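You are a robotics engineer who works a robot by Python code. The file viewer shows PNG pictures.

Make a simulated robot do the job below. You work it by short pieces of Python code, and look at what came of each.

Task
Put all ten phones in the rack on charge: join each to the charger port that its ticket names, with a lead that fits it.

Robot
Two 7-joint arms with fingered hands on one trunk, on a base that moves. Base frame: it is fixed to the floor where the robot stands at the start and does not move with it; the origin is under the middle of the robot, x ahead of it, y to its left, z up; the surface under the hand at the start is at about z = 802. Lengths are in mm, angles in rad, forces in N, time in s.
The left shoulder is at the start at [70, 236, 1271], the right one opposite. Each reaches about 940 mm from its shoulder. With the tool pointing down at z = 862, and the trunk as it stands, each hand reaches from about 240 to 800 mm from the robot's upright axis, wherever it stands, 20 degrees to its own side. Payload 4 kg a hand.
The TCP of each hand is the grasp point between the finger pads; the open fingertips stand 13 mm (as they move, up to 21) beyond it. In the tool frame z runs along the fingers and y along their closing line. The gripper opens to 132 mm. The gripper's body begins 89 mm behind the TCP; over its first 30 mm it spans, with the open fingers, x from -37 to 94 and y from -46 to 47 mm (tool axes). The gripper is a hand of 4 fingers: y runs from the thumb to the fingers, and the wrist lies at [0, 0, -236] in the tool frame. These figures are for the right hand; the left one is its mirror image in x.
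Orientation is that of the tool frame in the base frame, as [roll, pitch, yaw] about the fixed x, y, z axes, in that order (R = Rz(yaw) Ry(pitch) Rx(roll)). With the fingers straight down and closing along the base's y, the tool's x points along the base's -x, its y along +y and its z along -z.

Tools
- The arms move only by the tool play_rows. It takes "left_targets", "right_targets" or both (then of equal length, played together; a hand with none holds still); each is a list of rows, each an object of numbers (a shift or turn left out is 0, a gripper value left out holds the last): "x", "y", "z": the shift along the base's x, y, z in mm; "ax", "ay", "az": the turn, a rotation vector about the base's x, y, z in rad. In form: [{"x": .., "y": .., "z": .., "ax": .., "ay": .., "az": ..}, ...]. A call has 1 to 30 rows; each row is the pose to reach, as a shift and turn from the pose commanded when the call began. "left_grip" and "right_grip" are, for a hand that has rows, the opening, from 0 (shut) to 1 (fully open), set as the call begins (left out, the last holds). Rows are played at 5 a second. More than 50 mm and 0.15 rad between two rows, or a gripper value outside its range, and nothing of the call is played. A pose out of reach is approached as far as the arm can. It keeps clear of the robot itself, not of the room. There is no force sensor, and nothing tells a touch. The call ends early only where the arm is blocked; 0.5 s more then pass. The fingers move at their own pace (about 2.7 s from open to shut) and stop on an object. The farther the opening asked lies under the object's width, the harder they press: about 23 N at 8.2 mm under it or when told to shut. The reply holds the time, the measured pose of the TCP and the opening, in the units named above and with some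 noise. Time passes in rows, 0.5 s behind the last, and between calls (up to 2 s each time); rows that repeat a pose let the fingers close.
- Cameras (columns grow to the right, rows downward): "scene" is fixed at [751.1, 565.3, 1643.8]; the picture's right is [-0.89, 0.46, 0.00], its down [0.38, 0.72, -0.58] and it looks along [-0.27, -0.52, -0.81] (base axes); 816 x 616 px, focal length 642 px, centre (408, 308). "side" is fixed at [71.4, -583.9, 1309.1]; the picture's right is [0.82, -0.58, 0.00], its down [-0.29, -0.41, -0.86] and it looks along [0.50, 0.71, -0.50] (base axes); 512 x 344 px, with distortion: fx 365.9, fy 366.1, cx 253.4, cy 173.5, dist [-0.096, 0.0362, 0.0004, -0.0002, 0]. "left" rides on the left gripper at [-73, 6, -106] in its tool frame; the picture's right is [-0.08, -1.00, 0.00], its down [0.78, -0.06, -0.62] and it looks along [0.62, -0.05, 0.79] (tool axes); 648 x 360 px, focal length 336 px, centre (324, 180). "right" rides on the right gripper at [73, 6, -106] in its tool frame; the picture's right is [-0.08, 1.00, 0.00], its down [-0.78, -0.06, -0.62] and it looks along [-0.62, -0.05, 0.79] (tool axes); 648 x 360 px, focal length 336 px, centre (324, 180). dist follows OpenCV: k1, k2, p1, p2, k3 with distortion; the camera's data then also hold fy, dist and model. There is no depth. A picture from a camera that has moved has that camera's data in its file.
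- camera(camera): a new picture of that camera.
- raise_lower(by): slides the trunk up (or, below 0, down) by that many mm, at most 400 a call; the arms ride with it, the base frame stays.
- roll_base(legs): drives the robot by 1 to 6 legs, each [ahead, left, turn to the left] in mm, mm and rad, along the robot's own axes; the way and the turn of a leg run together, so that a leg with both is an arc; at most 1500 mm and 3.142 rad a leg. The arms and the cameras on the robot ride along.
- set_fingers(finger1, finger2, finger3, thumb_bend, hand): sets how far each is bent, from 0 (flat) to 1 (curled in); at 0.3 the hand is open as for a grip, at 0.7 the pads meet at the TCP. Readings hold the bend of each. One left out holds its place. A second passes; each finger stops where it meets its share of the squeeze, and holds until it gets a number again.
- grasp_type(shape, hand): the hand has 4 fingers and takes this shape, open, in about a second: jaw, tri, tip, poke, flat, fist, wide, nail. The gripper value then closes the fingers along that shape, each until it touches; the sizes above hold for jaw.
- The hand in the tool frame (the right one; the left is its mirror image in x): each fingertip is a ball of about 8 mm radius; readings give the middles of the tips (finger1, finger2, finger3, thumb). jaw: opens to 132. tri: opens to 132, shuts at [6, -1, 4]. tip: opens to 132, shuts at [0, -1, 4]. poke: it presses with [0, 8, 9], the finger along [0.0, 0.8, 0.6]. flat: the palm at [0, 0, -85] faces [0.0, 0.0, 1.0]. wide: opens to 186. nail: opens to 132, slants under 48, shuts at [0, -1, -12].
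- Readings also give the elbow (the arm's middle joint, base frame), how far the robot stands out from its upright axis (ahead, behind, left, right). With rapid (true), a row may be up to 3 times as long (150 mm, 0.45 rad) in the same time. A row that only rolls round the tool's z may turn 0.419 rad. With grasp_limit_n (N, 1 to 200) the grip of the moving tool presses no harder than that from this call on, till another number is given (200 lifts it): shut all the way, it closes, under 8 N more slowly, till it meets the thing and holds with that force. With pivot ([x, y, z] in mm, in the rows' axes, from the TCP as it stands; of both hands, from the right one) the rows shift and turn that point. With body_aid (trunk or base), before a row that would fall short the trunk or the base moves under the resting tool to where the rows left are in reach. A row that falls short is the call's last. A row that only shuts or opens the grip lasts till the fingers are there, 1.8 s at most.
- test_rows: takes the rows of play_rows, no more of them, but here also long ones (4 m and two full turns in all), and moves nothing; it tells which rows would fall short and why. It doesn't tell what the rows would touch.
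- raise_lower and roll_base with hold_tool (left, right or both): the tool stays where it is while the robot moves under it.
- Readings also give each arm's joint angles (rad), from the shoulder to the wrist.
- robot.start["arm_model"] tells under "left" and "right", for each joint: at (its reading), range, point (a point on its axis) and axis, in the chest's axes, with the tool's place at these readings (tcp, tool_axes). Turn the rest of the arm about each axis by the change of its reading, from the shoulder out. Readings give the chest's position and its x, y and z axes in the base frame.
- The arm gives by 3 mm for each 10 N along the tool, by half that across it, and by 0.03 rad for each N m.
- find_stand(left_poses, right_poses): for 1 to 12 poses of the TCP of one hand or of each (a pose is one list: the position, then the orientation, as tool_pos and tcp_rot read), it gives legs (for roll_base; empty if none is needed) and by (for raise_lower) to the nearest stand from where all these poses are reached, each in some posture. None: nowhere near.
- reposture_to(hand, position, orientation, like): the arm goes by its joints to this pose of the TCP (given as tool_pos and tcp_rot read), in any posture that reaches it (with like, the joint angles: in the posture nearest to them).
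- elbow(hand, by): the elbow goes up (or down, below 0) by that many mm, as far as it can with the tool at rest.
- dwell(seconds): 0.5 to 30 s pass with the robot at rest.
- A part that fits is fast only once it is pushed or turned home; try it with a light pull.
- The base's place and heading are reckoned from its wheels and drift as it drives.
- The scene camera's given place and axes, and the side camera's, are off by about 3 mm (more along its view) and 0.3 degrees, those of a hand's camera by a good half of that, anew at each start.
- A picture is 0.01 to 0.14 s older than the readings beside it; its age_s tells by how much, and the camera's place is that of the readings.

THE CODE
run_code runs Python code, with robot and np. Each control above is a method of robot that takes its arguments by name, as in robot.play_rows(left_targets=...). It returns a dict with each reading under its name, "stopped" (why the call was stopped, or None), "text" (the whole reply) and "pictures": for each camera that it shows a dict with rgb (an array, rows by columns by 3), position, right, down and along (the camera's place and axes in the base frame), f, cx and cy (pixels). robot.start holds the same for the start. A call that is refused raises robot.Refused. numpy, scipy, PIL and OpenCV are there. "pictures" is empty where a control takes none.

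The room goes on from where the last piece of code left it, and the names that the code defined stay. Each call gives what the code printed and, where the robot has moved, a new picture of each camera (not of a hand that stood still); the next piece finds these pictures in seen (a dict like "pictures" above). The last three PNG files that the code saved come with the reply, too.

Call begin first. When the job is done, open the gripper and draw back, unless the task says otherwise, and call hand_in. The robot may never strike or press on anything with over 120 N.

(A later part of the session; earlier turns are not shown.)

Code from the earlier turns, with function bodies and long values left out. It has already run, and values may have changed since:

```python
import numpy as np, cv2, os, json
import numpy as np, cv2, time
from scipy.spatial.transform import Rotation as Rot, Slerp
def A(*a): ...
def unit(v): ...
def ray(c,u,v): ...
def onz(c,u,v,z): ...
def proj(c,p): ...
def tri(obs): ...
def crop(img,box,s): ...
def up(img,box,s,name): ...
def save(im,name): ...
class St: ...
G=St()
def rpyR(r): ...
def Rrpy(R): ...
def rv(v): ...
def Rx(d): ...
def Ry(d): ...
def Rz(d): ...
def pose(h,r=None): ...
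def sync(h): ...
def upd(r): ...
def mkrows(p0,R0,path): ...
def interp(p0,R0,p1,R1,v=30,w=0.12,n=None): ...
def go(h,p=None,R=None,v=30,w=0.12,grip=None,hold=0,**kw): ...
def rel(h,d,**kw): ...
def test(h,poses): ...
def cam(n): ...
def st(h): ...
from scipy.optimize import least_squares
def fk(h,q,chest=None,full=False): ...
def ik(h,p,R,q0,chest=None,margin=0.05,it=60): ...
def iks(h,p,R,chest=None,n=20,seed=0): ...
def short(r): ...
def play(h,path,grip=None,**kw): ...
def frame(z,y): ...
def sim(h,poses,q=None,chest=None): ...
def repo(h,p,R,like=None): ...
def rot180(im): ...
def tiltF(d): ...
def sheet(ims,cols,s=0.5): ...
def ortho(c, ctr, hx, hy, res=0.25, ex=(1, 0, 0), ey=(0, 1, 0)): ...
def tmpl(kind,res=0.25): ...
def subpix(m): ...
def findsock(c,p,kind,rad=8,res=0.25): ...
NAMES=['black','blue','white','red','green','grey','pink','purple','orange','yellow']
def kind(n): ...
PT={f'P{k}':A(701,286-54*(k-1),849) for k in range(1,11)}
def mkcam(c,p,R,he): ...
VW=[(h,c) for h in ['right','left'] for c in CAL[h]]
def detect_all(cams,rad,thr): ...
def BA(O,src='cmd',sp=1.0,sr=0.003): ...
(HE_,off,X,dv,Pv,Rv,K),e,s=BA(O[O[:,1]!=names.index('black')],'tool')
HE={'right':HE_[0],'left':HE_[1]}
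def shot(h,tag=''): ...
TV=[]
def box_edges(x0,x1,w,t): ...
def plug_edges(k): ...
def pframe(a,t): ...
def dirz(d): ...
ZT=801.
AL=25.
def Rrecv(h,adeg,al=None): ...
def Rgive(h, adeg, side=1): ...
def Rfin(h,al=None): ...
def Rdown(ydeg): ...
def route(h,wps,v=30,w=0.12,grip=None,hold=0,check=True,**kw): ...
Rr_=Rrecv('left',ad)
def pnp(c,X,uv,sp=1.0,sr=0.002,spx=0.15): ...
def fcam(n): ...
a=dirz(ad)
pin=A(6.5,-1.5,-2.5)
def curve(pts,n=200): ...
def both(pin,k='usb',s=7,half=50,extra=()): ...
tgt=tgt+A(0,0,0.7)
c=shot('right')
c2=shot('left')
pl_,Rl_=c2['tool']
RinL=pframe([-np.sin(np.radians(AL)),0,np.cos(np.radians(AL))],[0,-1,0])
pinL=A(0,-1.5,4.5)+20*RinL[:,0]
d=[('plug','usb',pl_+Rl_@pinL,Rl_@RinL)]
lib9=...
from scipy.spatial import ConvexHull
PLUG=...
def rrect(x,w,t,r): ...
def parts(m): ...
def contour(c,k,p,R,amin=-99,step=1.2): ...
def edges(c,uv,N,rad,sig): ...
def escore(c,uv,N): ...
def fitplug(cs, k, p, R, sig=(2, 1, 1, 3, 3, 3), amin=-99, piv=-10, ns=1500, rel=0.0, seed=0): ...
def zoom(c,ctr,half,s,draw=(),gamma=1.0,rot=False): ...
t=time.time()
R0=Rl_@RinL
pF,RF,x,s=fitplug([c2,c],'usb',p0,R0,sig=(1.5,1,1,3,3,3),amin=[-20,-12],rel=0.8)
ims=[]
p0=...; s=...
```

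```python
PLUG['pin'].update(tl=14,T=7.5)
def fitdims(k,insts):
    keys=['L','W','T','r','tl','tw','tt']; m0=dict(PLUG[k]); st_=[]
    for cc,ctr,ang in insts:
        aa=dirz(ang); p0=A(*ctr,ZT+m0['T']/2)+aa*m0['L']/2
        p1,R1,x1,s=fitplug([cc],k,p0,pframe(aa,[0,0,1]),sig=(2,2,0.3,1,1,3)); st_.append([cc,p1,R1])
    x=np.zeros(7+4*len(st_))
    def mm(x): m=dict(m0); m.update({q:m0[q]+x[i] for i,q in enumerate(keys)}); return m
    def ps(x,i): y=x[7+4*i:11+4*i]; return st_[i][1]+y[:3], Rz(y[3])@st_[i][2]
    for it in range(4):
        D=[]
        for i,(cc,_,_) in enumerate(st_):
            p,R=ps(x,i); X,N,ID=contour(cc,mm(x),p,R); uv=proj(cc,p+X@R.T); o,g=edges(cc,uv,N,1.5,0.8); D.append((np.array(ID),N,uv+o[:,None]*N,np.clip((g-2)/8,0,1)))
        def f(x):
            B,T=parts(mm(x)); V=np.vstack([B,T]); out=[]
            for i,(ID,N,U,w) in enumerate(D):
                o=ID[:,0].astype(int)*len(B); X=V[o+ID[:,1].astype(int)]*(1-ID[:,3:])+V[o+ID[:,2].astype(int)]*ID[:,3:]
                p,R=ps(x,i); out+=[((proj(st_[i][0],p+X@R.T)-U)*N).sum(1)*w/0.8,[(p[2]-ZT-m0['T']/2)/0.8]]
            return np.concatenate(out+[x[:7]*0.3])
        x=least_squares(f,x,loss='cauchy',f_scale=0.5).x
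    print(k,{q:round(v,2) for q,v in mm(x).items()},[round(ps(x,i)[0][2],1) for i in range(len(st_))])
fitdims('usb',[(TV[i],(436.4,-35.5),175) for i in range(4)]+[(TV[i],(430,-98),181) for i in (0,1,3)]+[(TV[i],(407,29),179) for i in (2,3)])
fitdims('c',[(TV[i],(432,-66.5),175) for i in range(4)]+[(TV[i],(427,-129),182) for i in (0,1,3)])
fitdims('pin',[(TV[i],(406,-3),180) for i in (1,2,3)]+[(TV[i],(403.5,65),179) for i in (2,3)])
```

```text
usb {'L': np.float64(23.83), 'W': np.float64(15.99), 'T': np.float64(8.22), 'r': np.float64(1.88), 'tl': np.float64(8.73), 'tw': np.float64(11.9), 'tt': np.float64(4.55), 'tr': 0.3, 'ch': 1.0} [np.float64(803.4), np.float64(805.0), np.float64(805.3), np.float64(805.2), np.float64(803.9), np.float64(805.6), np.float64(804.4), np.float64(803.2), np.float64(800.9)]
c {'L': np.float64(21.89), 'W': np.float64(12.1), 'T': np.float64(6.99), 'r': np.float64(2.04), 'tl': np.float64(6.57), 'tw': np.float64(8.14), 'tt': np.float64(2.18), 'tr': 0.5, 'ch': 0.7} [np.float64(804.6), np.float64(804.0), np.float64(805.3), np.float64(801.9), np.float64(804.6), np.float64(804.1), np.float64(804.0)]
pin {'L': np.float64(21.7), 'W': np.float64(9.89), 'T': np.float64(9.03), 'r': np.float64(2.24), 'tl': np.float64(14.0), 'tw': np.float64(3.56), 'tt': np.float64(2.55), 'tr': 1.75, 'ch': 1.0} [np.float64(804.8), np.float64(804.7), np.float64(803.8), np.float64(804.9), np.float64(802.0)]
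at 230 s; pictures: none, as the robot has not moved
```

```python
PLUG['usb'].update(r=1.8,tl=8.8); PLUG['c'].update(T=7,r=2,tw=8.2,tt=2.4); PLUG['pin'].update(T=9,r=2.2,tl=14); ZT=800.5
cams=[mkcam(c,Pv[i],Rv[i],HE[0 if h=='right' else 1] if isinstance(HE,list) else HE[h]) for i,(h,c) in enumerate(VW)]
EXv=(0,0,-1); EYv=(0,-1,0)
def gray(im): return im.astype(np.float32).mean(2)
def ncc(a,b): a=a-a.mean(); b=b-b.mean(); return float((a*b).sum()/np.sqrt((a*a).sum()*(b*b).sum()+1e-9))
def visible(c,p,m=25):
    if (p-c['position'])@c['along']<30: return False
    uv=proj(c,p); return m<uv[0]<648-m and m<uv[1]<360-m
LM={}
def build(name,p,xs,h):
    cs=[c for c in cams if visible(c,p) and (p-c['position'])[0]/np.linalg.norm(p-c['position'])>0.42]
    best=None
    for x in xs:
        q=A(x,p[1],p[2]); ims=[gray(ortho(c,q,h[0],h[1],0.5,EXv,EYv)) for c in cs]
        ok=[i.mean()>70 and i.std()>15 for i in ims]
        M=np.array([[ncc(a,b) if (ok[i] and ok[j] and i!=j) else 0 for j,b in enumerate(ims)] for i,a in enumerate(ims)])
        s=(np.clip(M,0,1)**8).sum()
        if best is None or s>best[0]: best=(s,x,M)
    s,x,M=best; i=np.argmax((np.clip(M,0,1)**8).sum(1)); good=[j for j in range(len(cs)) if j==i or M[i,j]>0.85]
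    q=A(x,p[1],p[2]); ims=[gray(ortho(cs[j],q,h[0],h[1],0.25,EXv,EYv)) for j in good]
    wt=[((q-cs[j]['position'])[0]/np.linalg.norm(q-cs[j]['position'])**2)**3 for j in good]
    T=sum(w*(im-im.mean())/im.std() for w,im in zip(wt,ims))/sum(wt)
    LM[name]=dict(p=q,T=T.astype(np.float32),h=h); print(name,q,len(good),round(s,1)); return T
def showT(Ts): return sheet([np.dstack([np.clip(128+T*50,0,255).astype(np.uint8)]*3) for T in Ts],10,1)
Ts=[build(f'D{k}',A(668,PT[f'P{k}'][1],822),np.arange(660,680,0.25),(14,14)) for k in range(1,11)]
for n in NAMES:
    Ts.append(build('T'+n,A(765,PT[n][1],PT[n][2]-(33 if kind(n)=='flat' else 25)),np.arange(752,780,0.25),(13,12)))
save(showT(Ts),'a.png')
```

```text
D1 [664.25 288.68 822.  ] 4 10.4
D2 [664.5  234.64 822.  ] 4 10.0
D3 [664.75 180.57 822.  ] 4 10.0
D4 [664.5 126.5 822. ] 5 14.0
D5 [664.75  72.44 822.  ] 3 2.5
D6 [665.25  18.39 822.  ] 2 1.4
D7 [664.5  -35.68 822.  ] 5 14.9
D8 [664.5  -89.77 822.  ] 5 16.6
D9 [ 664.25 -143.87  822.  ] 4 9.6
D10 [ 664.25 -197.96  822.  ] 4 9.1
Tblack [760.75 288.8  930.2 ] 6 15.1
Tblue [771.75 234.69 898.82] 9 29.8
Twhite [759.   180.61 934.95] 8 35.8
Tred [762.5  126.54 916.79] 9 51.4
Tgreen [759.5   72.47 930.84] 7 31.4
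Tgrey [772.5   18.36 894.78] 10 44.3
Tpink [761.25 -35.74 922.92] 8 42.3
Tpurple [758.25 -89.81 936.88] 7 33.0
Torange [ 770.25 -143.92  902.74] 7 21.5
Tyellow [ 760.75 -198.13  924.74] 5 14.4
at 230 s; pictures: a.png
```

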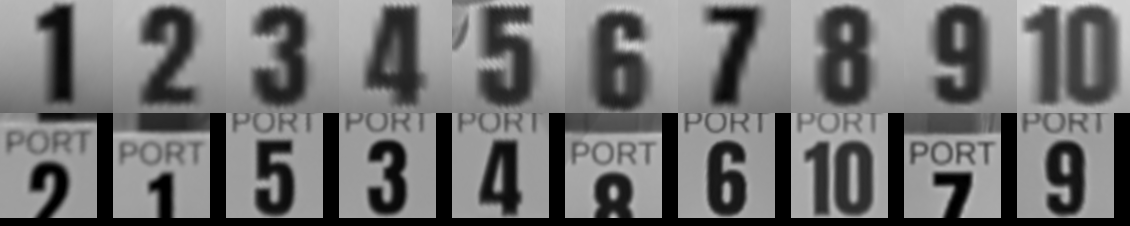

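```python
Ts=[]
for n,dz in [('black',-7),('blue',-10),('grey',-11),('orange',-10)]:
    p=LM['T'+n]['p']; Ts.append(build('T'+n,p+A(0,0,dz),np.arange(p[0]-2,p[0]+2,0.25),(13,12)))
for k in range(1,11): Ts.append(build(f'D{k}',A(668,PT[f'P{k}'][1],822),[664.45],(14,14)))
save(showT(Ts),'b.png')
lib10=r'''
def findlm(c,n,rad=4):
    L=LM[n]; p=L['p']; d=p-c['position']
    if not visible(c,p,15) or d[0]/np.linalg.norm(d)<0.3: return None
    im=gray(ortho(c,p,L['h'][0]+rad,L['h'][1]+rad,0.25,EXv,EYv))
    i,j,s=subpix(cv2.matchTemplate(im,L['T'],cv2.TM_CCOEFF_NORMED))
    q=p+(i*0.25-rad)*A(EXv)+(j*0.25-rad)*A(EYv)
    return q,proj(c,q),s
OFF={'left':np.zeros(3),'right':np.zeros(3)}   # landmark frame minus reading frame
USED=set()
def localize(c,rad=5,verbose=True,sp=2.0,sr=0.002):
    h=c['hand']; c0=dict(c); c0['position']=c['position']+OFF[h]; cur=c0; out=None
    for it,r in enumerate([rad,1.5,1.0]):
        X=[];U=[];nm=[]
        for n in PT:
            if n in USED or np.linalg.norm(PT[n]-cur['position'])>420: continue
            f=findsock(cur,PT[n],kind(n),rad=r*1.5)
            if f and f[2]>(0.9 if n[0]=='P' else 0.86): X.append(PT[n]);U.append(f[1]);nm.append(n)
        for n in LM:
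            f=findlm(cur,n,r)
            if f and f[2]>0.88: X.append(LM[n]['p']);U.append(f[1]);nm.append(n)
        if len(X)==0: break
        cur,e,x=pnp(c0,X,U,sp=sp,sr=sr,spx=0.2); out=(nm,e,x)
    R=np.column_stack([cur['right'],cur['down'],cur['along']])@HE[h][1].T; p=cur['position']-R@HE[h][0]
    cur['loc']=(p,R); cur['n']=0 if out is None else int((out[1]<0.6).sum())
    if verbose: print('loc',None if out is None else ' '.join(f'{a}:{b:.1f}' for a,b in zip(out[0],out[1])),'d',p-c['tool'][0],np.degrees(Rot.from_matrix(R@c['tool'][1].T).as_rotvec()))
    return cur
'''
open('lib10.py','w').write(lib10); exec(lib10)
pl_,Rl_=c2['tool']; H={'p':Rl_.T@(pF-pl_),'R':Rl_.T@RF,'k':'usb'}; print(H)
RPF=pframe([0,0,-1],[0,1,0])
Rf=RPF@H['R'].T; print(np.degrees(Rot.from_matrix(Rf@Rfin('left').T).as_rotvec()))
rel('right',a*25+A(0,0,40),v=20)
route('right',[([540,-120,1020],Rgive('right',260)),([520,-300,1000],Rgive('right',200))],v=35)
hov=PT['P5']+A(0,0,8.8+20)-Rf@H['p']; print(hov)
wps=[([545,70,935],Rdown(105)),([575,70,925],Rdown(190)),([610,72,925],Ry(-10)@Rdown(270)),(hov,Rf)]
print(test('left',wps)); print(sim('left',wps))
```

```text
Tblack [760.5 288.8 923.2] 6 23.4
Tblue [771.5  234.69 888.82] 9 53.0
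Tgrey [772.5   18.36 883.78] 11 69.2
Torange [ 770.25 -143.92  892.74] 10 50.4
D1 [664.45 288.68 822.  ] 4 10.4
D2 [664.45 234.64 822.  ] 4 10.0
D3 [664.45 180.57 822.  ] 4 9.8
D4 [664.45 126.5  822.  ] 5 14.0
D5 [664.45  72.44 822.  ] 3 2.5
D6 [664.45  18.39 822.  ] 2 1.3
D7 [664.45 -35.68 822.  ] 5 14.9
D8 [664.45 -89.77 822.  ] 5 16.6
D9 [ 664.45 -143.87  822.  ] 4 9.5
D10 [ 664.45 -197.96  822.  ] 4 9.1
{'p': array([-7.42, -1.06, 20.14]), 'R': array([[-0.42, -0.91,  0.03],
       [-0.06, -0.  , -1.  ],
       [ 0.91, -0.42, -0.05]]), 'k': 'usb'}
[-3.5   0.37  0.12]
[695.21  72.68 893.84]
every row is in reach
left fingertips at the last pose, as now bent (base frame): [[677.0, -6.0, 885.0], [698.0, 64.0, 889.0], [719.0, -4.0, 905.0], [697.0, 83.0, 890.0]]
[(np.float64(0.0), [1.58, 0.31, -2.08, 1.87, -1.08, -0.13, -1.37]), (np.float64(0.0), [1.43, 0.35, -1.9, 1.72, -1.22, -0.19, -0.04]), (np.float64(0.001), [1.3, 0.4, -1.74, 1.73, -1.29, -0.45, 1.29]), (np.float64(0.0), [1.25, 0.43, -1.8, 1.59, -0.92, -0.66, 1.02])]
at 236 s; pictures: scene, right, side, b.png
```

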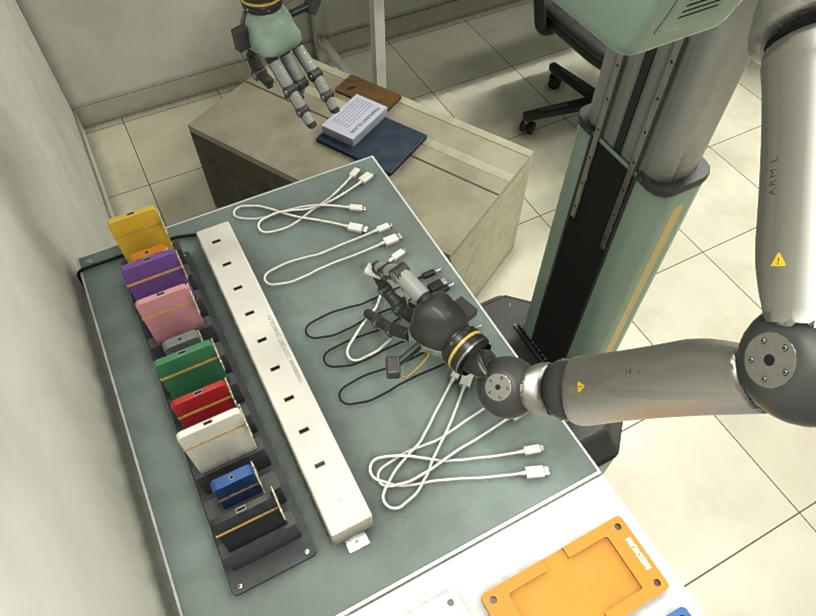

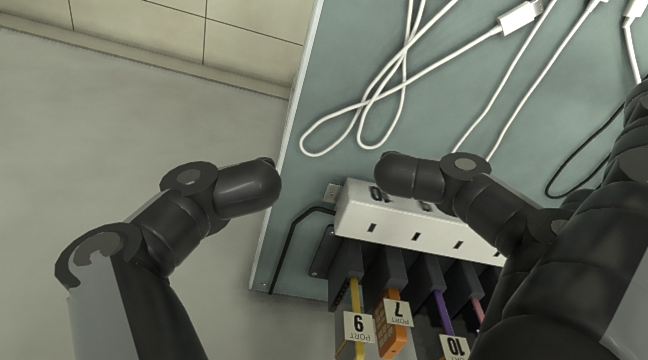

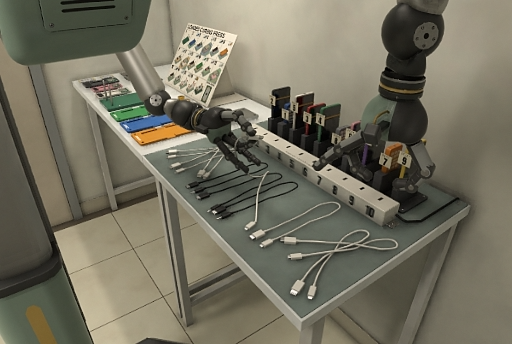

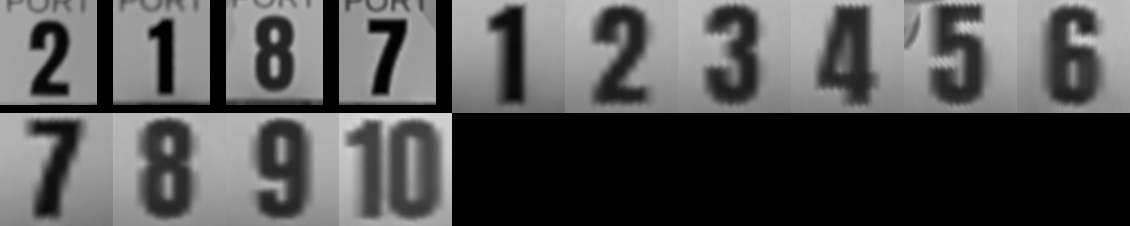

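```python
route('left',wps[:1],v=20,w=0.1); ims=[crop(cam('scene')['rgb'],(230,180,520,460),2)]
route('left',wps[1:2],v=20,w=0.1); ims.append(crop(cam('scene')['rgb'],(230,180,520,460),2))
route('left',wps[2:],v=15,w=0.1,hold=3); st('left')
save(sheet(ims,2,1),'b.png')
c=localize(shot('left'))
p,R=c['loc']; pF,RF,x,s=fitplug([c],'usb',p+R@H['p'],R@H['R'],sig=(0.3,0.2,0.5,1,1.5,3),amin=-20,piv=-17.3); print(x,s)
tip=pF+8.8*RF[:,0]; print('tip-port',tip-PT['P5'],np.degrees(Rot.from_matrix(RF@RPF.T).as_rotvec()))
save(zoom(c,pF,(70,70),6,[('plug','usb',pF,RF),('pt',PT['P5'])],rot=True),'a.png')
```

```text
left p [697.9  73.4 894.9] err [2.69 0.72 1.06] rerr [0.23 0.06 0.21] w 3.3 q [1.272, 0.431, -1.836, 1.614, -0.916, -0.653, 1.054] elb [500.5, 354.5, 1291.0]
loc P3:0.1 P4:0.1 P5:0.1 P6:0.1 P7:0.1 Tblue:0.1 Tgreen:0.2 d [-1.79  0.77 -1.04] [-0.01 -0.04  0.06]
[ 0.09  0.07 -0.02 -2.67 -2.39  0.39  0.    0.    0.  ] 5.3646014017015204
tip-port [ 0.62  2.68 19.96] [2.61 0.41 2.94]
at 250 s; pictures: scene, left, side, b.png, a.png
```

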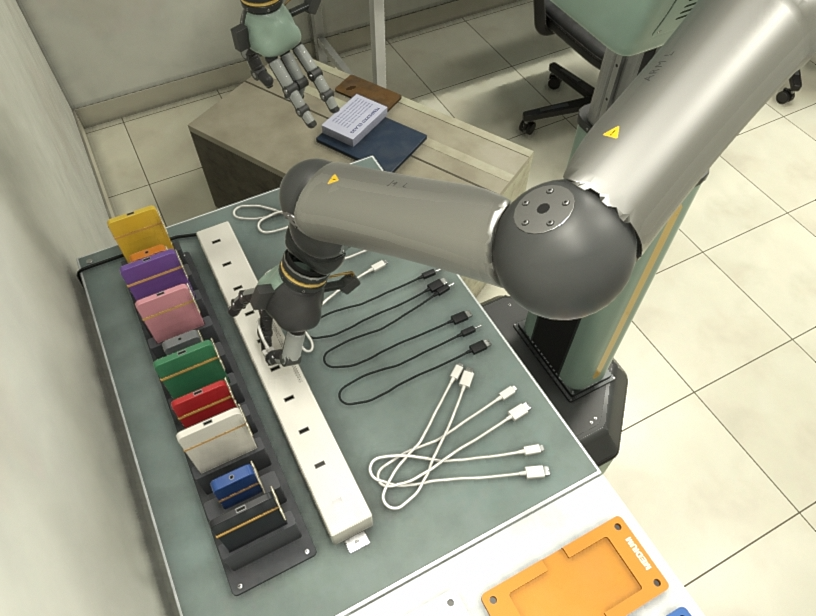

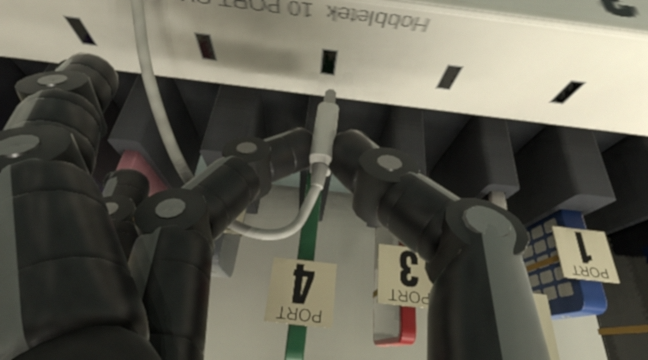

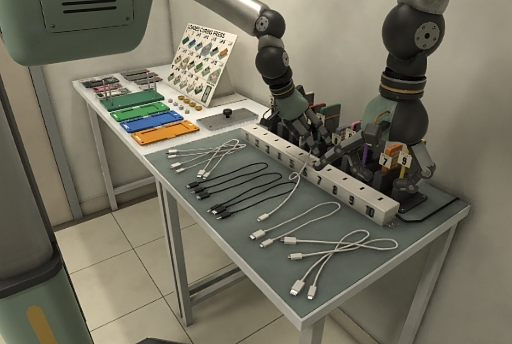

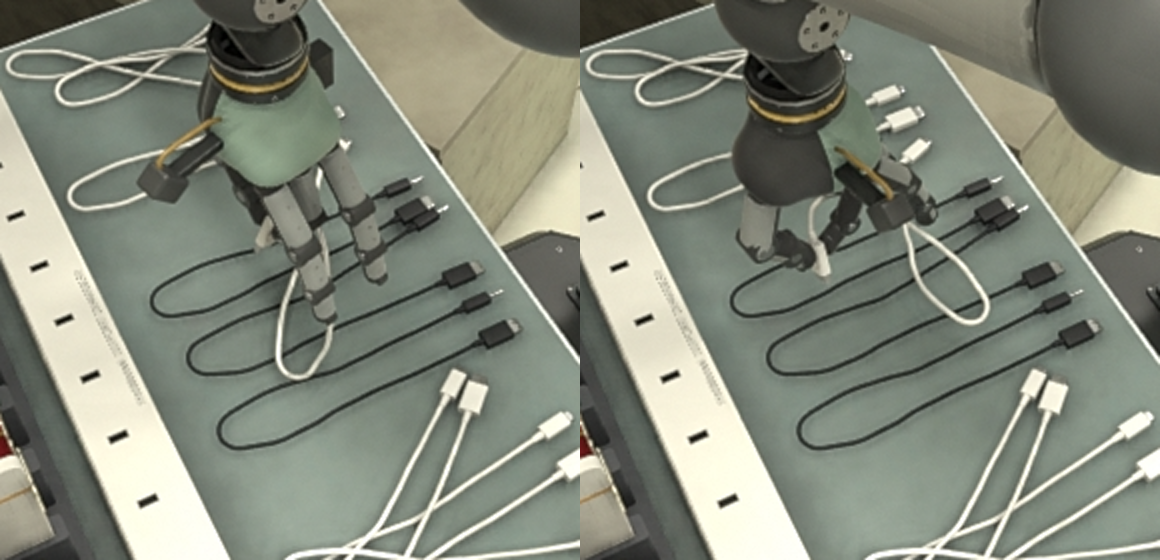

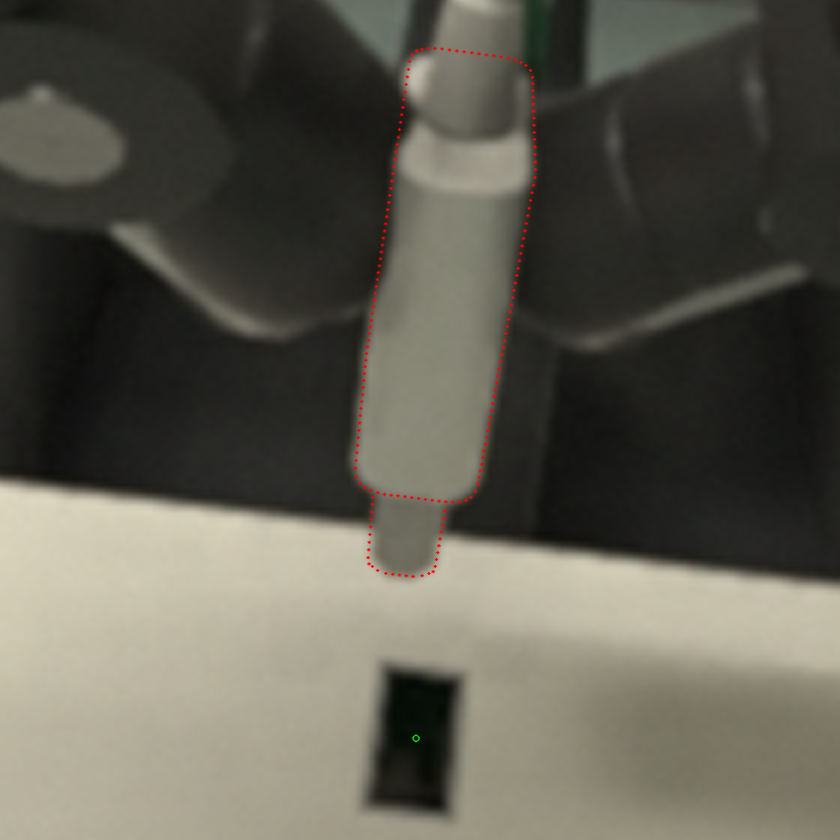

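```python
lib11=r'''
def inhand(h,H,verbose=True,sig=(0.3,0.2,0.5,1,1.5,3),ns=600):
    c=localize(shot(h),verbose=verbose); p,R=c['loc']; k=H['k']
    piv=-float(H['R'][:,0]@(H['p']-A(0,-1,4.5)))
    pF,RF,x,s=fitplug([c],k,p+R@H['p'],R@H['R'],sig=sig,amin=-99,piv=piv,ns=ns)
    H2=dict(H); H2['p']=R.T@(pF-p); H2['R']=R.T@RF
    if verbose: print('fit',x[:6],round(s,2))
    return c,pF,RF,H2
def report(c,pF,RF,k,n,RT):
    tip=pF+PLUG[k]['tl']*RF[:,0]; e=tip-PT[n]; r=np.degrees(Rot.from_matrix(RF@RT.T).as_rotvec())
    print('tip-socket',e,'tilt',r); return tip,e,r
def view(c,pF,RF,k,n,half=(45,55),s=5,g=1.0): return zoom(c,pF,half,s,[('plug',k,pF,RF),('pt',PT[n])],rot=True,gamma=g)
def shift_tip(h,tip,c,d,w=(0,0,0),**kw):
    # move so that the point 'tip' (landmark frame, seen in c) shifts by d while turning by w (deg) about it
    pc,Rc=G.cmd[h]; dR=rv(np.radians(A(w))); arm=tip-c['loc'][0]
    return go(h,pc+A(d)+arm-dR@arm,dR@Rc,**kw)
'''
open('lib11.py','w').write(lib11); exec(lib11)
r=upd(robot.set_fingers(hand='left',finger1=0,finger3=0)); print(r['left_fingertips'],r['left_width'],r['left_bend'])
c,pF,RF,H=inhand('left',H); tip,e,rr=report(c,pF,RF,'usb','P5',RPF); ims=[view(c,pF,RF,'usb','P5')]
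shift_tip('left',tip,c,A(0,0,3)-e,-rr*A(0.6,1,0.8),v=5,w=0.02,hold=3); st('left'); print(G.last['left_fingertips'],G.last['left_width'])
c,pF,RF,H=inhand('left',H); tip,e,rr=report(c,pF,RF,'usb','P5',RPF); ims.append(view(c,pF,RF,'usb','P5'))
save(np.hstack(ims),'a.png')
```

```text
[[-22.9, 101.5, -11.0], [0.3, 9.0, 5.3], [22.6, 100.1, -10.9], [-0.1, -10.2, 3.5]] 99.0 [0.03, 0.69, 0.04, 0.69]
loc P3:0.1 P4:0.1 P5:0.1 P6:0.0 P7:0.1 Tblue:0.1 Tgreen:0.1 d [-1.85  0.82 -1.01] [-0.03 -0.03  0.06]
fit [ 1.02 -0.96  0.05 -2.88 -2.03  0.27] 3.86
tip-socket [ 1.73  2.53 19.04] tilt [2.24 0.3  3.15]
Traceback (most recent call last):
  File "code44", line 22, in <module>
    shift_tip('left',tip,c,A(0,0,3)-e,-rr*A(0.6,1,0.8),v=5,w=0.02,hold=3); st('left'); print(G.last['left_fingertips'],G.last['left_width'])
    ~~~~~~~~~^^^^^^^^^^^^^^^^^^^^^^^^^^^^^^^^^^^^^^^^^^^^^^^^^^^^^^^^^^^^
TypeError: shift_tip() got multiple values for argument 'w'
at 251 s; pictures: scene, left, side
```

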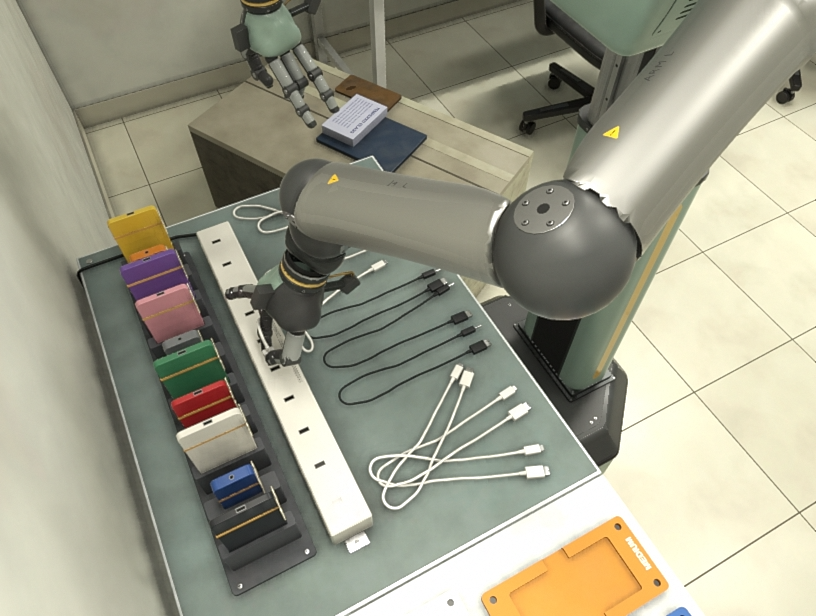

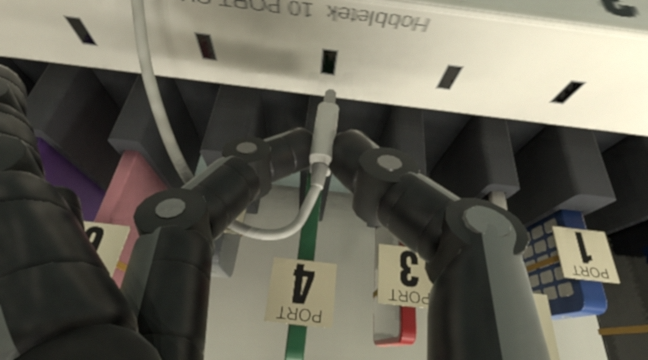

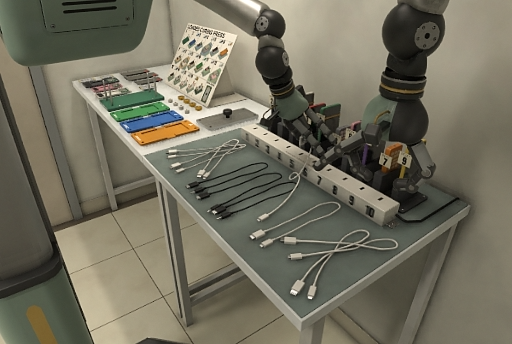

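```python
lib11=lib11.replace("def shift_tip(h,tip,c,d,w=(0,0,0),**kw)","def shift_tip(h,tip,c,d,rot=(0,0,0),**kw)").replace("np.radians(A(w))","np.radians(A(rot))").replace("sig=(0.3,0.2,0.5,1,1.5,3)","sig=(0.03,0.03,0.5,1,2,3)")
open('lib11.py','w').write(lib11); exec(lib11)
H0={'p':Rl_.T@(fitplug([c2],'usb',pl_+Rl_@A(-7.42,-1.06,20.14),Rl_@H['R'],sig=(.01,)*6,ns=0)[0]-pl_),'R':None,'k':'usb'}
H0['p']=A(-7.42,-1.06,20.14); H0['R']=Rf.T@RPF
c,pF,RF,H=inhand('left',H0); tip,e,rr=report(c,pF,RF,'usb','P5',RPF); ims=[view(c,pF,RF,'usb','P5')]
shift_tip('left',tip,c,A(0,0,3)-e,-rr*A(0.6,1,0.8),v=5,w=0.02,hold=3); st('left'); print(G.last['left_fingertips'],G.last['left_width'])
c,pF,RF,H=inhand('left',H); tip,e,rr=report(c,pF,RF,'usb','P5',RPF); ims.append(view(c,pF,RF,'usb','P5'))
save(np.hstack(ims),'a.png')
```

```text
loc P3:0.1 P4:0.1 P5:0.1 P6:0.0 P7:0.1 Tblue:0.1 Tgreen:0.1 d [-1.85  0.82 -1.01] [-0.03 -0.03  0.06]
fit [ 0.26 -0.    0.07 -2.65 -1.93 -0.09] 2.32
tip-socket [ 0.94  2.5  19.8 ] tilt [ 2.13 -0.06  2.92]
left p [695.4  70.9 876.4] err [ 1.12 -0.03 -0.66] rerr [-0.05  0.03  0.52] w 101.7 q [1.244, 0.443, -1.859, 1.59, -0.815, -0.632, 0.962] elb [499.4, 357.7, 1282.8]
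[[-22.9, 102.4, -12.9], [0.3, 9.0, 5.3], [23.0, 101.8, -12.1], [-0.1, -10.2, 3.5]] 101.7
loc P3:0.0 P4:0.2 P6:0.3 P7:0.2 Tblue:0.1 d [ 0.38  0.37 -0.36] [ 0.01 -0.06  0.14]
fit [ 0.   -0.01 -0.05  1.08 -0.06 -0.21] 5.03
tip-socket [ 0.7  -1.24  1.94] tilt [ 0.66 -0.27 -0.1 ]
at 252 s; pictures: scene, left, side, a.png
```

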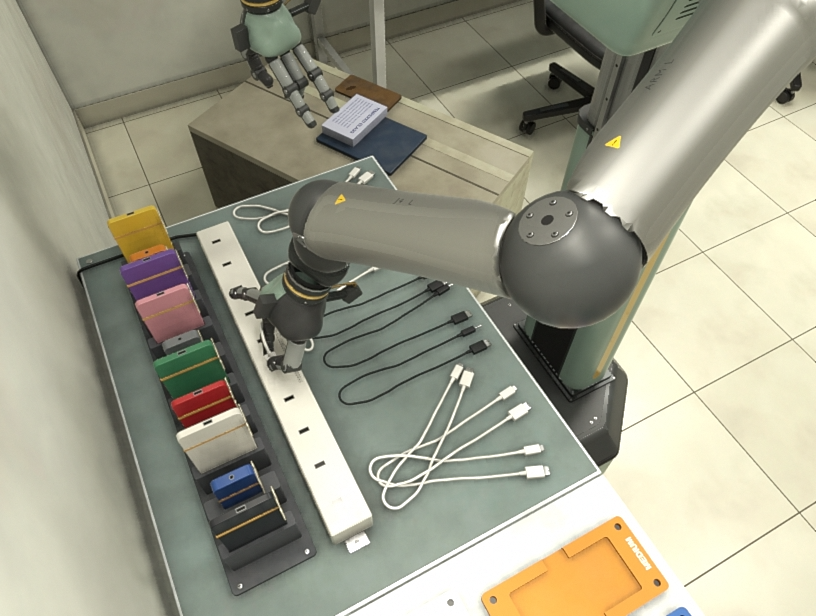

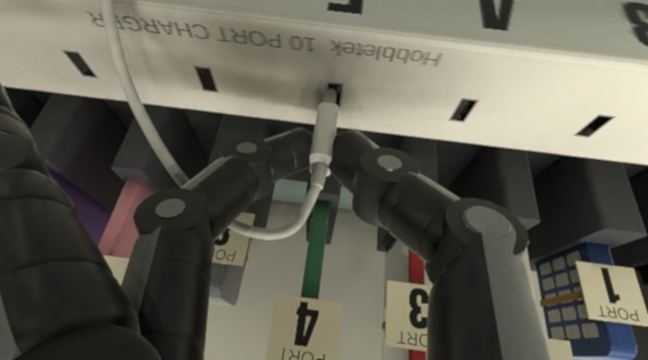

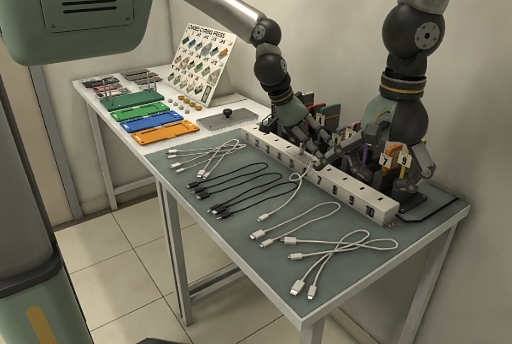

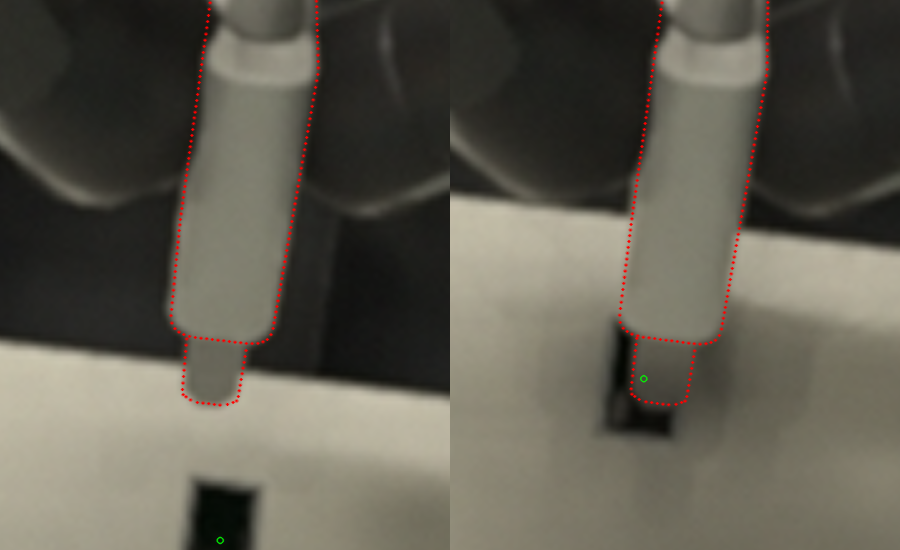

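```python
ims=[]
for z in [1.5,-2,-5]:
    d=A(0,0,z)-e
    if z<-3: d[:2]=0
    shift_tip('left',tip,c,d,v=1.5,hold=2)
    c,pF,RF,H2=inhand('left',H); tip,e,rr=report(c,pF,RF,'usb','P5',RPF); ims.append(view(c,pF,RF,'usb','P5')); print('cmd',G.cmd['left'][0],'loc',c['loc'][0])
    if z>0 and np.abs(e[:2]).max()>0.9: break
    if z<0 and e[2]>z+1.5: break
save(np.hstack(ims),'a.png')
```

```text
loc P3:0.1 P4:0.2 P6:0.3 P7:0.2 Tblue:0.1 d [ 1.71  0.05 -1.19] [-0.02 -0.01  0.08]
fit [ 0.   -0.   -0.    0.18  0.06 -0.57] 4.99
tip-socket [ 0.72 -0.21  1.11] tilt [ 0.57 -0.9  -0.29]
cmd [693.59  72.17 876.62] loc [695.51  72.35 875.21]
loc P3:0.1 P4:0.2 P6:0.4 P7:0.3 Tblue:0.1 d [-0.56 -0.19  0.35] [-0.03 -0.03  0.1 ]
fit [-0.01 -0.02 -0.01 -0.32 -0.09 -1.6 ] 4.86
tip-socket [-0.25  0.02 -0.72] tilt [ 0.71 -1.95  0.21]
cmd [692.87  72.38 873.51] loc [694.04  72.51 873.35]
loc P3:0.0 P4:0.2 P6:0.4 P7:0.3 Tblue:0.1 d [-0.43  0.71 -0.36] [ 0.07 -0.09  0.19]
fit [ 0.01  0.01 -0.27  0.51 -0.36 -7.21] 4.63
tip-socket [ 2.69 -0.16 -3.12] tilt [ 0.93 -7.67 -0.62]
cmd [692.87  72.38 869.22] loc [694.37  72.51 870.74]
at 255 s; pictures: scene, left, side, a.png
```

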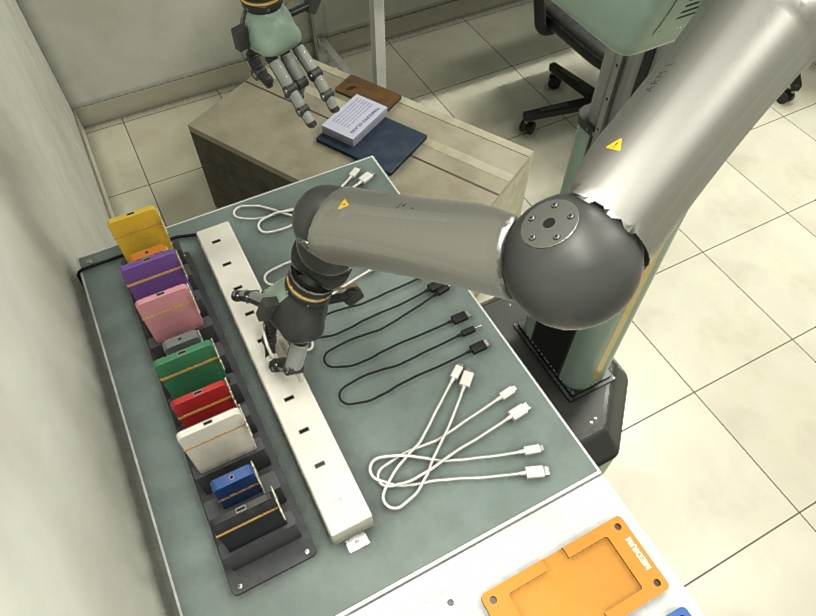

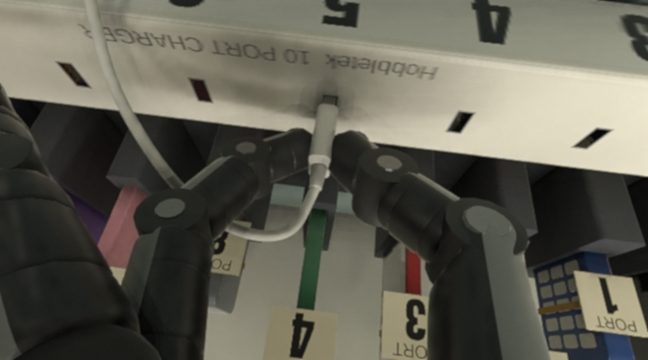

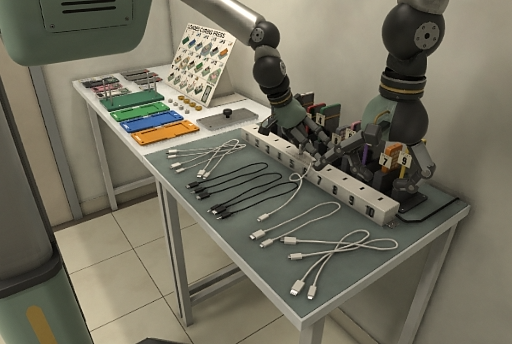

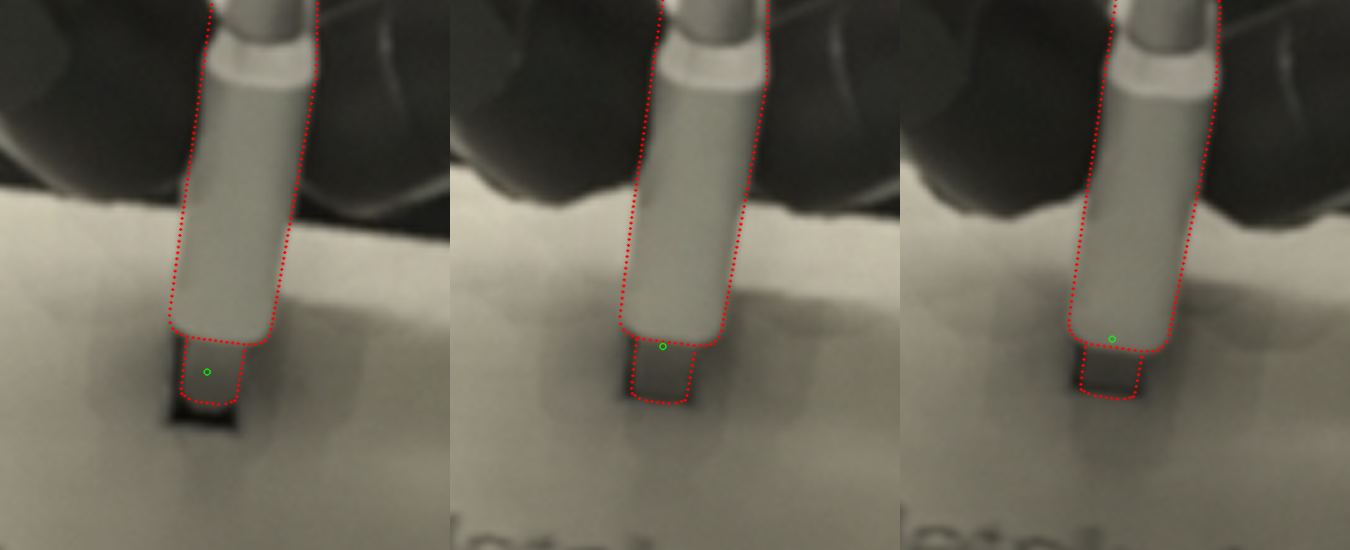

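```python
for k in ['usb','c','pin']: PLUG[k+'_b']=dict(PLUG[k],tl=0.3,ch=0.1)
def body(h,H,n,RT,verbose=False):
    Hb=dict(H,k=H['k']+'_b'); c,pF,RF,H2=inhand(h,Hb,verbose=verbose,sig=(0.6,0.03,0.5,1,2,2))
    print('front-socket',pF-PT[n],'tilt',np.degrees(Rot.from_matrix(RF@RT.T).as_rotvec()),'hand-cmd',c['loc'][0]-G.cmd[h][0],'n',c['n'],'slip',H['R'].T@(H2['p']-H['p']))
    return c,pF,RF
def view2(c,pF,RF,k,n,half=(40,50),s=5,g=1.0): return zoom(c,PT[n]+A(0,0,9),half,s,[('plug',k+'_b',pF,RF),('pt',PT[n])],rot=True,gamma=g)
ims=[]
c,pF,RF=body('left',H,'P5',RPF); ims.append(view2(c,pF,RF,'usb','P5'))
for i in range(2):
    rel('left',[0,0,-1.5],v=1,hold=2)
    c,pF,RF=body('left',H,'P5',RPF); ims.append(view2(c,pF,RF,'usb','P5'))
save(np.hstack(ims),'a.png')
```

```text
front-socket [ 0.53 -0.28  5.74] tilt [ 0.93 -4.43 -0.72] hand-cmd [1.5  0.14 1.52] n 5 slip [-0.29 -1.21 -0.15]
front-socket [ 1.01 -0.42  5.08] tilt [ 1.44 -6.01 -0.94] hand-cmd [ 1.5  -0.09  2.32] n 5 slip [-0.31 -1.66 -0.06]
front-socket [ 1.45 -0.35  4.38] tilt [ 1.08 -6.32 -0.76] hand-cmd [1.84 0.18 3.13] n 5 slip [-0.29 -1.75 -0.25]
at 257 s; pictures: scene, side, a.png
```

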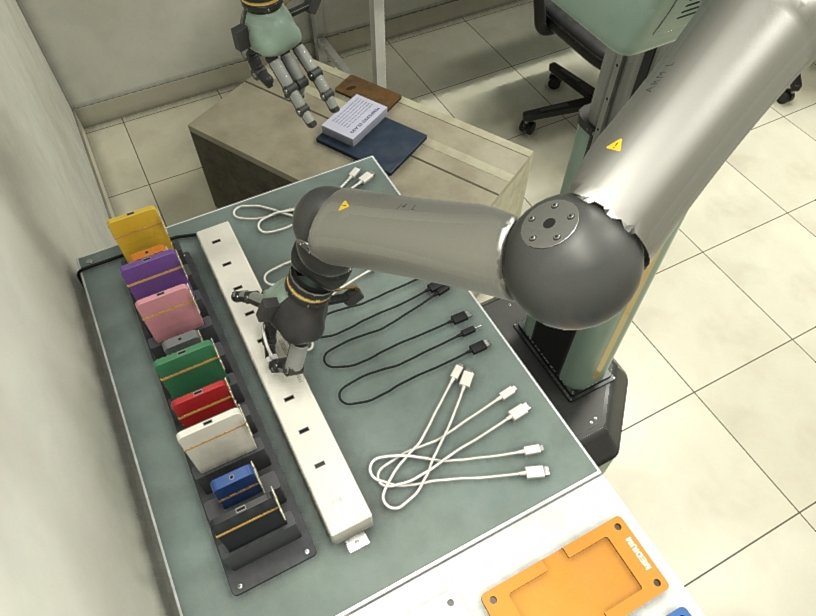

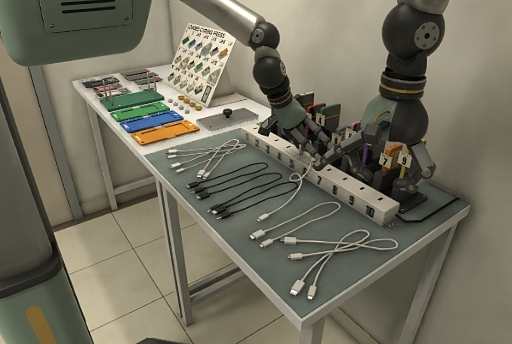

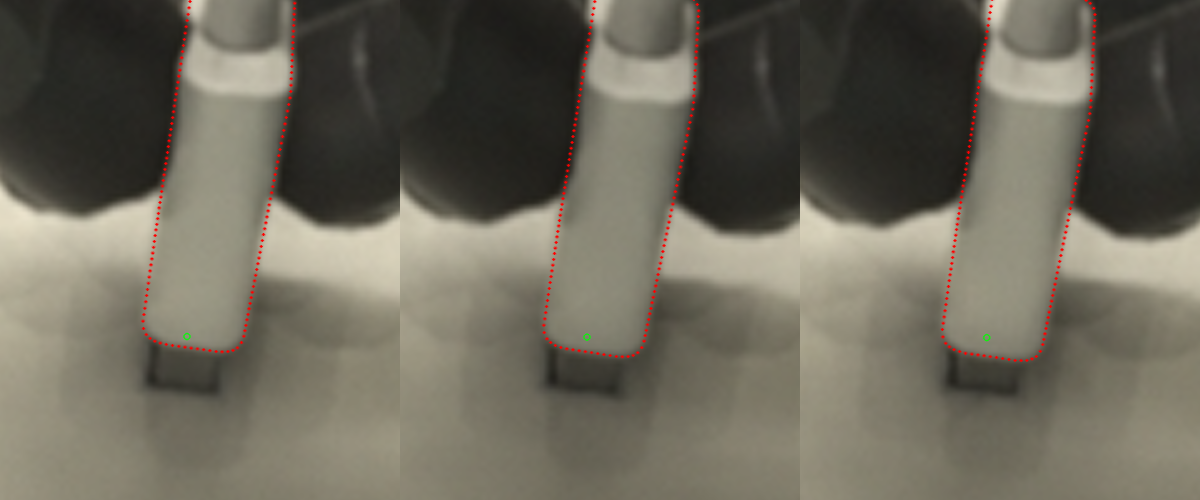

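```python
def depth(h,H,n,RT):
    c=localize(shot(h),verbose=False); p,R=c['loc']; k=H['k']+'_b'
    pg=p+R@H['p']; p0=A(PT[n][0],PT[n][1],pg[2]+0.7)
    pF,RF,x,s=fitplug([c],k,p0,RT,sig=(1.5,0.03,0.3,0.5,1.5,0.2),piv=4,ns=400,amin=-14)
    print('front above socket %.2f'%(pF-PT[n])[2],'y %.2f'%(pF-PT[n])[1],'free-pred',pg-PT[n],'hand-cmd',p-G.cmd[h][0],'n',c['n'])
    return c,pF,RF
ims=[]
c,pF,RF=depth('left',H,'P5',RPF); ims.append(view2(c,pF,RF,'usb','P5'))
for i in range(2):
    rel('left',[0,0,-1.5],v=1,hold=2)
    c,pF,RF=depth('left',H,'P5',RPF); ims.append(view2(c,pF,RF,'usb','P5'))
save(np.hstack(ims),'a.png'); print(G.last['left_fingertips'])
```

```text
front above socket 4.77 y -0.27 free-pred [-0.3  -0.1   4.07] hand-cmd [1.84 0.18 3.13] n 5
front above socket 4.20 y -0.30 free-pred [-0.23 -0.46  3.3 ] hand-cmd [ 1.9  -0.18  3.86] n 5
front above socket 0.93 y -0.22 free-pred [-0.27 -0.82 -0.08] hand-cmd [ 1.9  -0.58  1.99] n 5
[[-22.9, 102.4, -12.9], [0.3, 9.0, 5.3], [23.0, 101.8, -12.1], [0.3, -10.4, 2.1]]
at 259 s; pictures: scene, left, side, a.png
```

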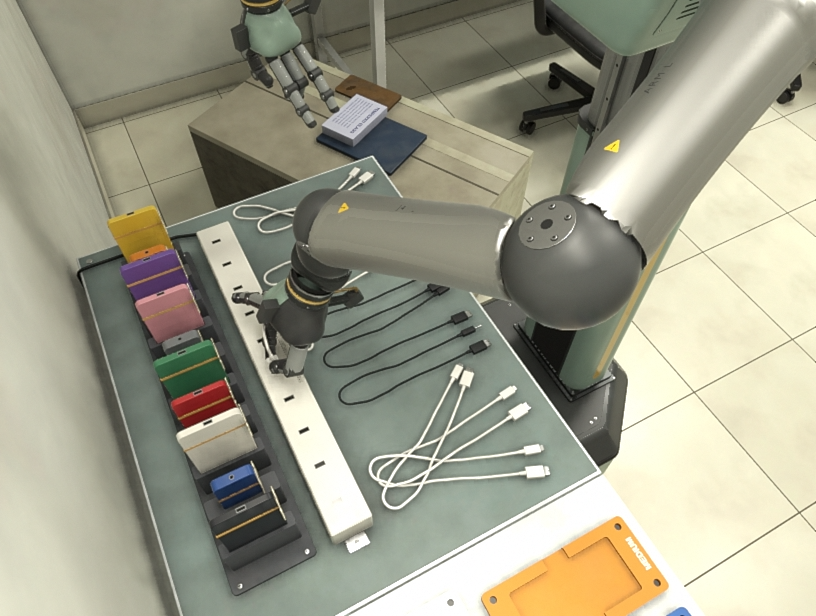

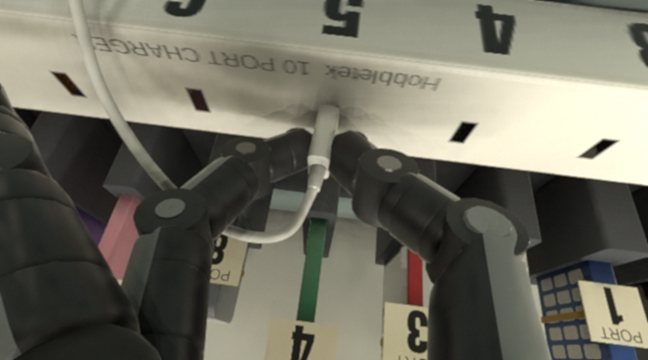

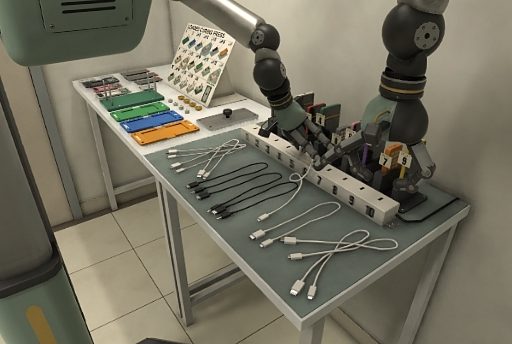

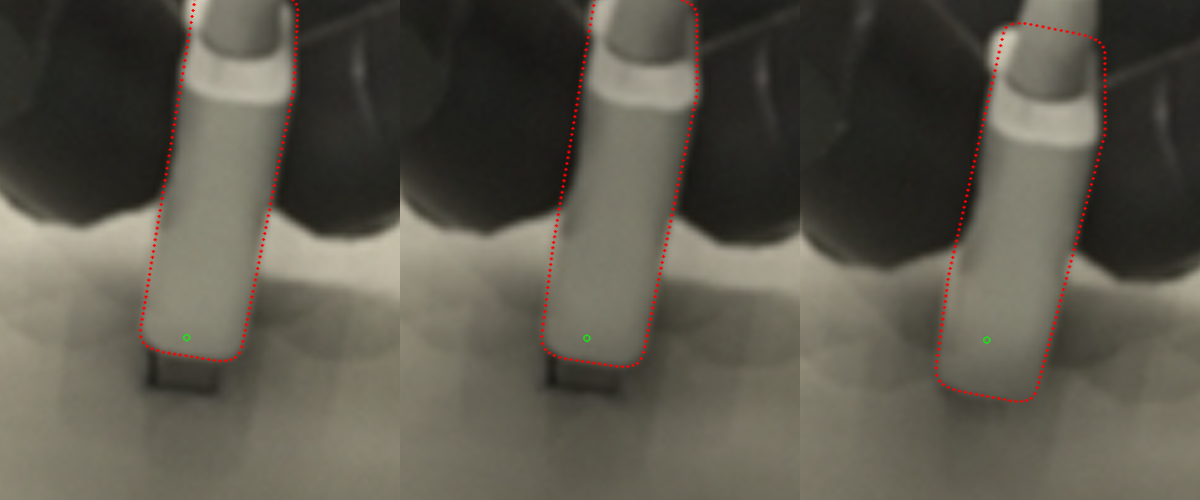

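```python
ims=[]
for dz in [-2,-1.5,5,2.5]:
    rel('left',[0,0,dz],v=1,hold=2)
    c,pF,RF=depth('left',H,'P5',RPF); ims.append(view2(c,pF,RF,'usb','P5',half=(34,50)))
save(np.hstack(ims),'a.png'); print(G.last['left_fingertips'])
```

```text
front above socket 0.31 y -0.14 free-pred [-0.53 -0.81 -0.85] hand-cmd [ 1.57 -0.55  3.21] n 5
front above socket 0.11 y -0.08 free-pred [-0.58 -0.73 -1.16] hand-cmd [ 1.5  -0.44  4.4 ] n 5
front above socket 3.70 y -0.57 free-pred [-0.83 -0.47 -0.53] hand-cmd [ 1.35 -0.21  0.04] n 5
front above socket 1.79 y -0.14 free-pred [-0.76 -0.19 -0.02] hand-cmd [ 1.5   0.06 -1.94] n 5
[[-22.9, 102.4, -12.9], [0.3, 9.0, 5.3], [23.0, 101.8, -12.1], [-0.1, -9.7, 2.4]]
at 263 s; pictures: scene, side, a.png
```

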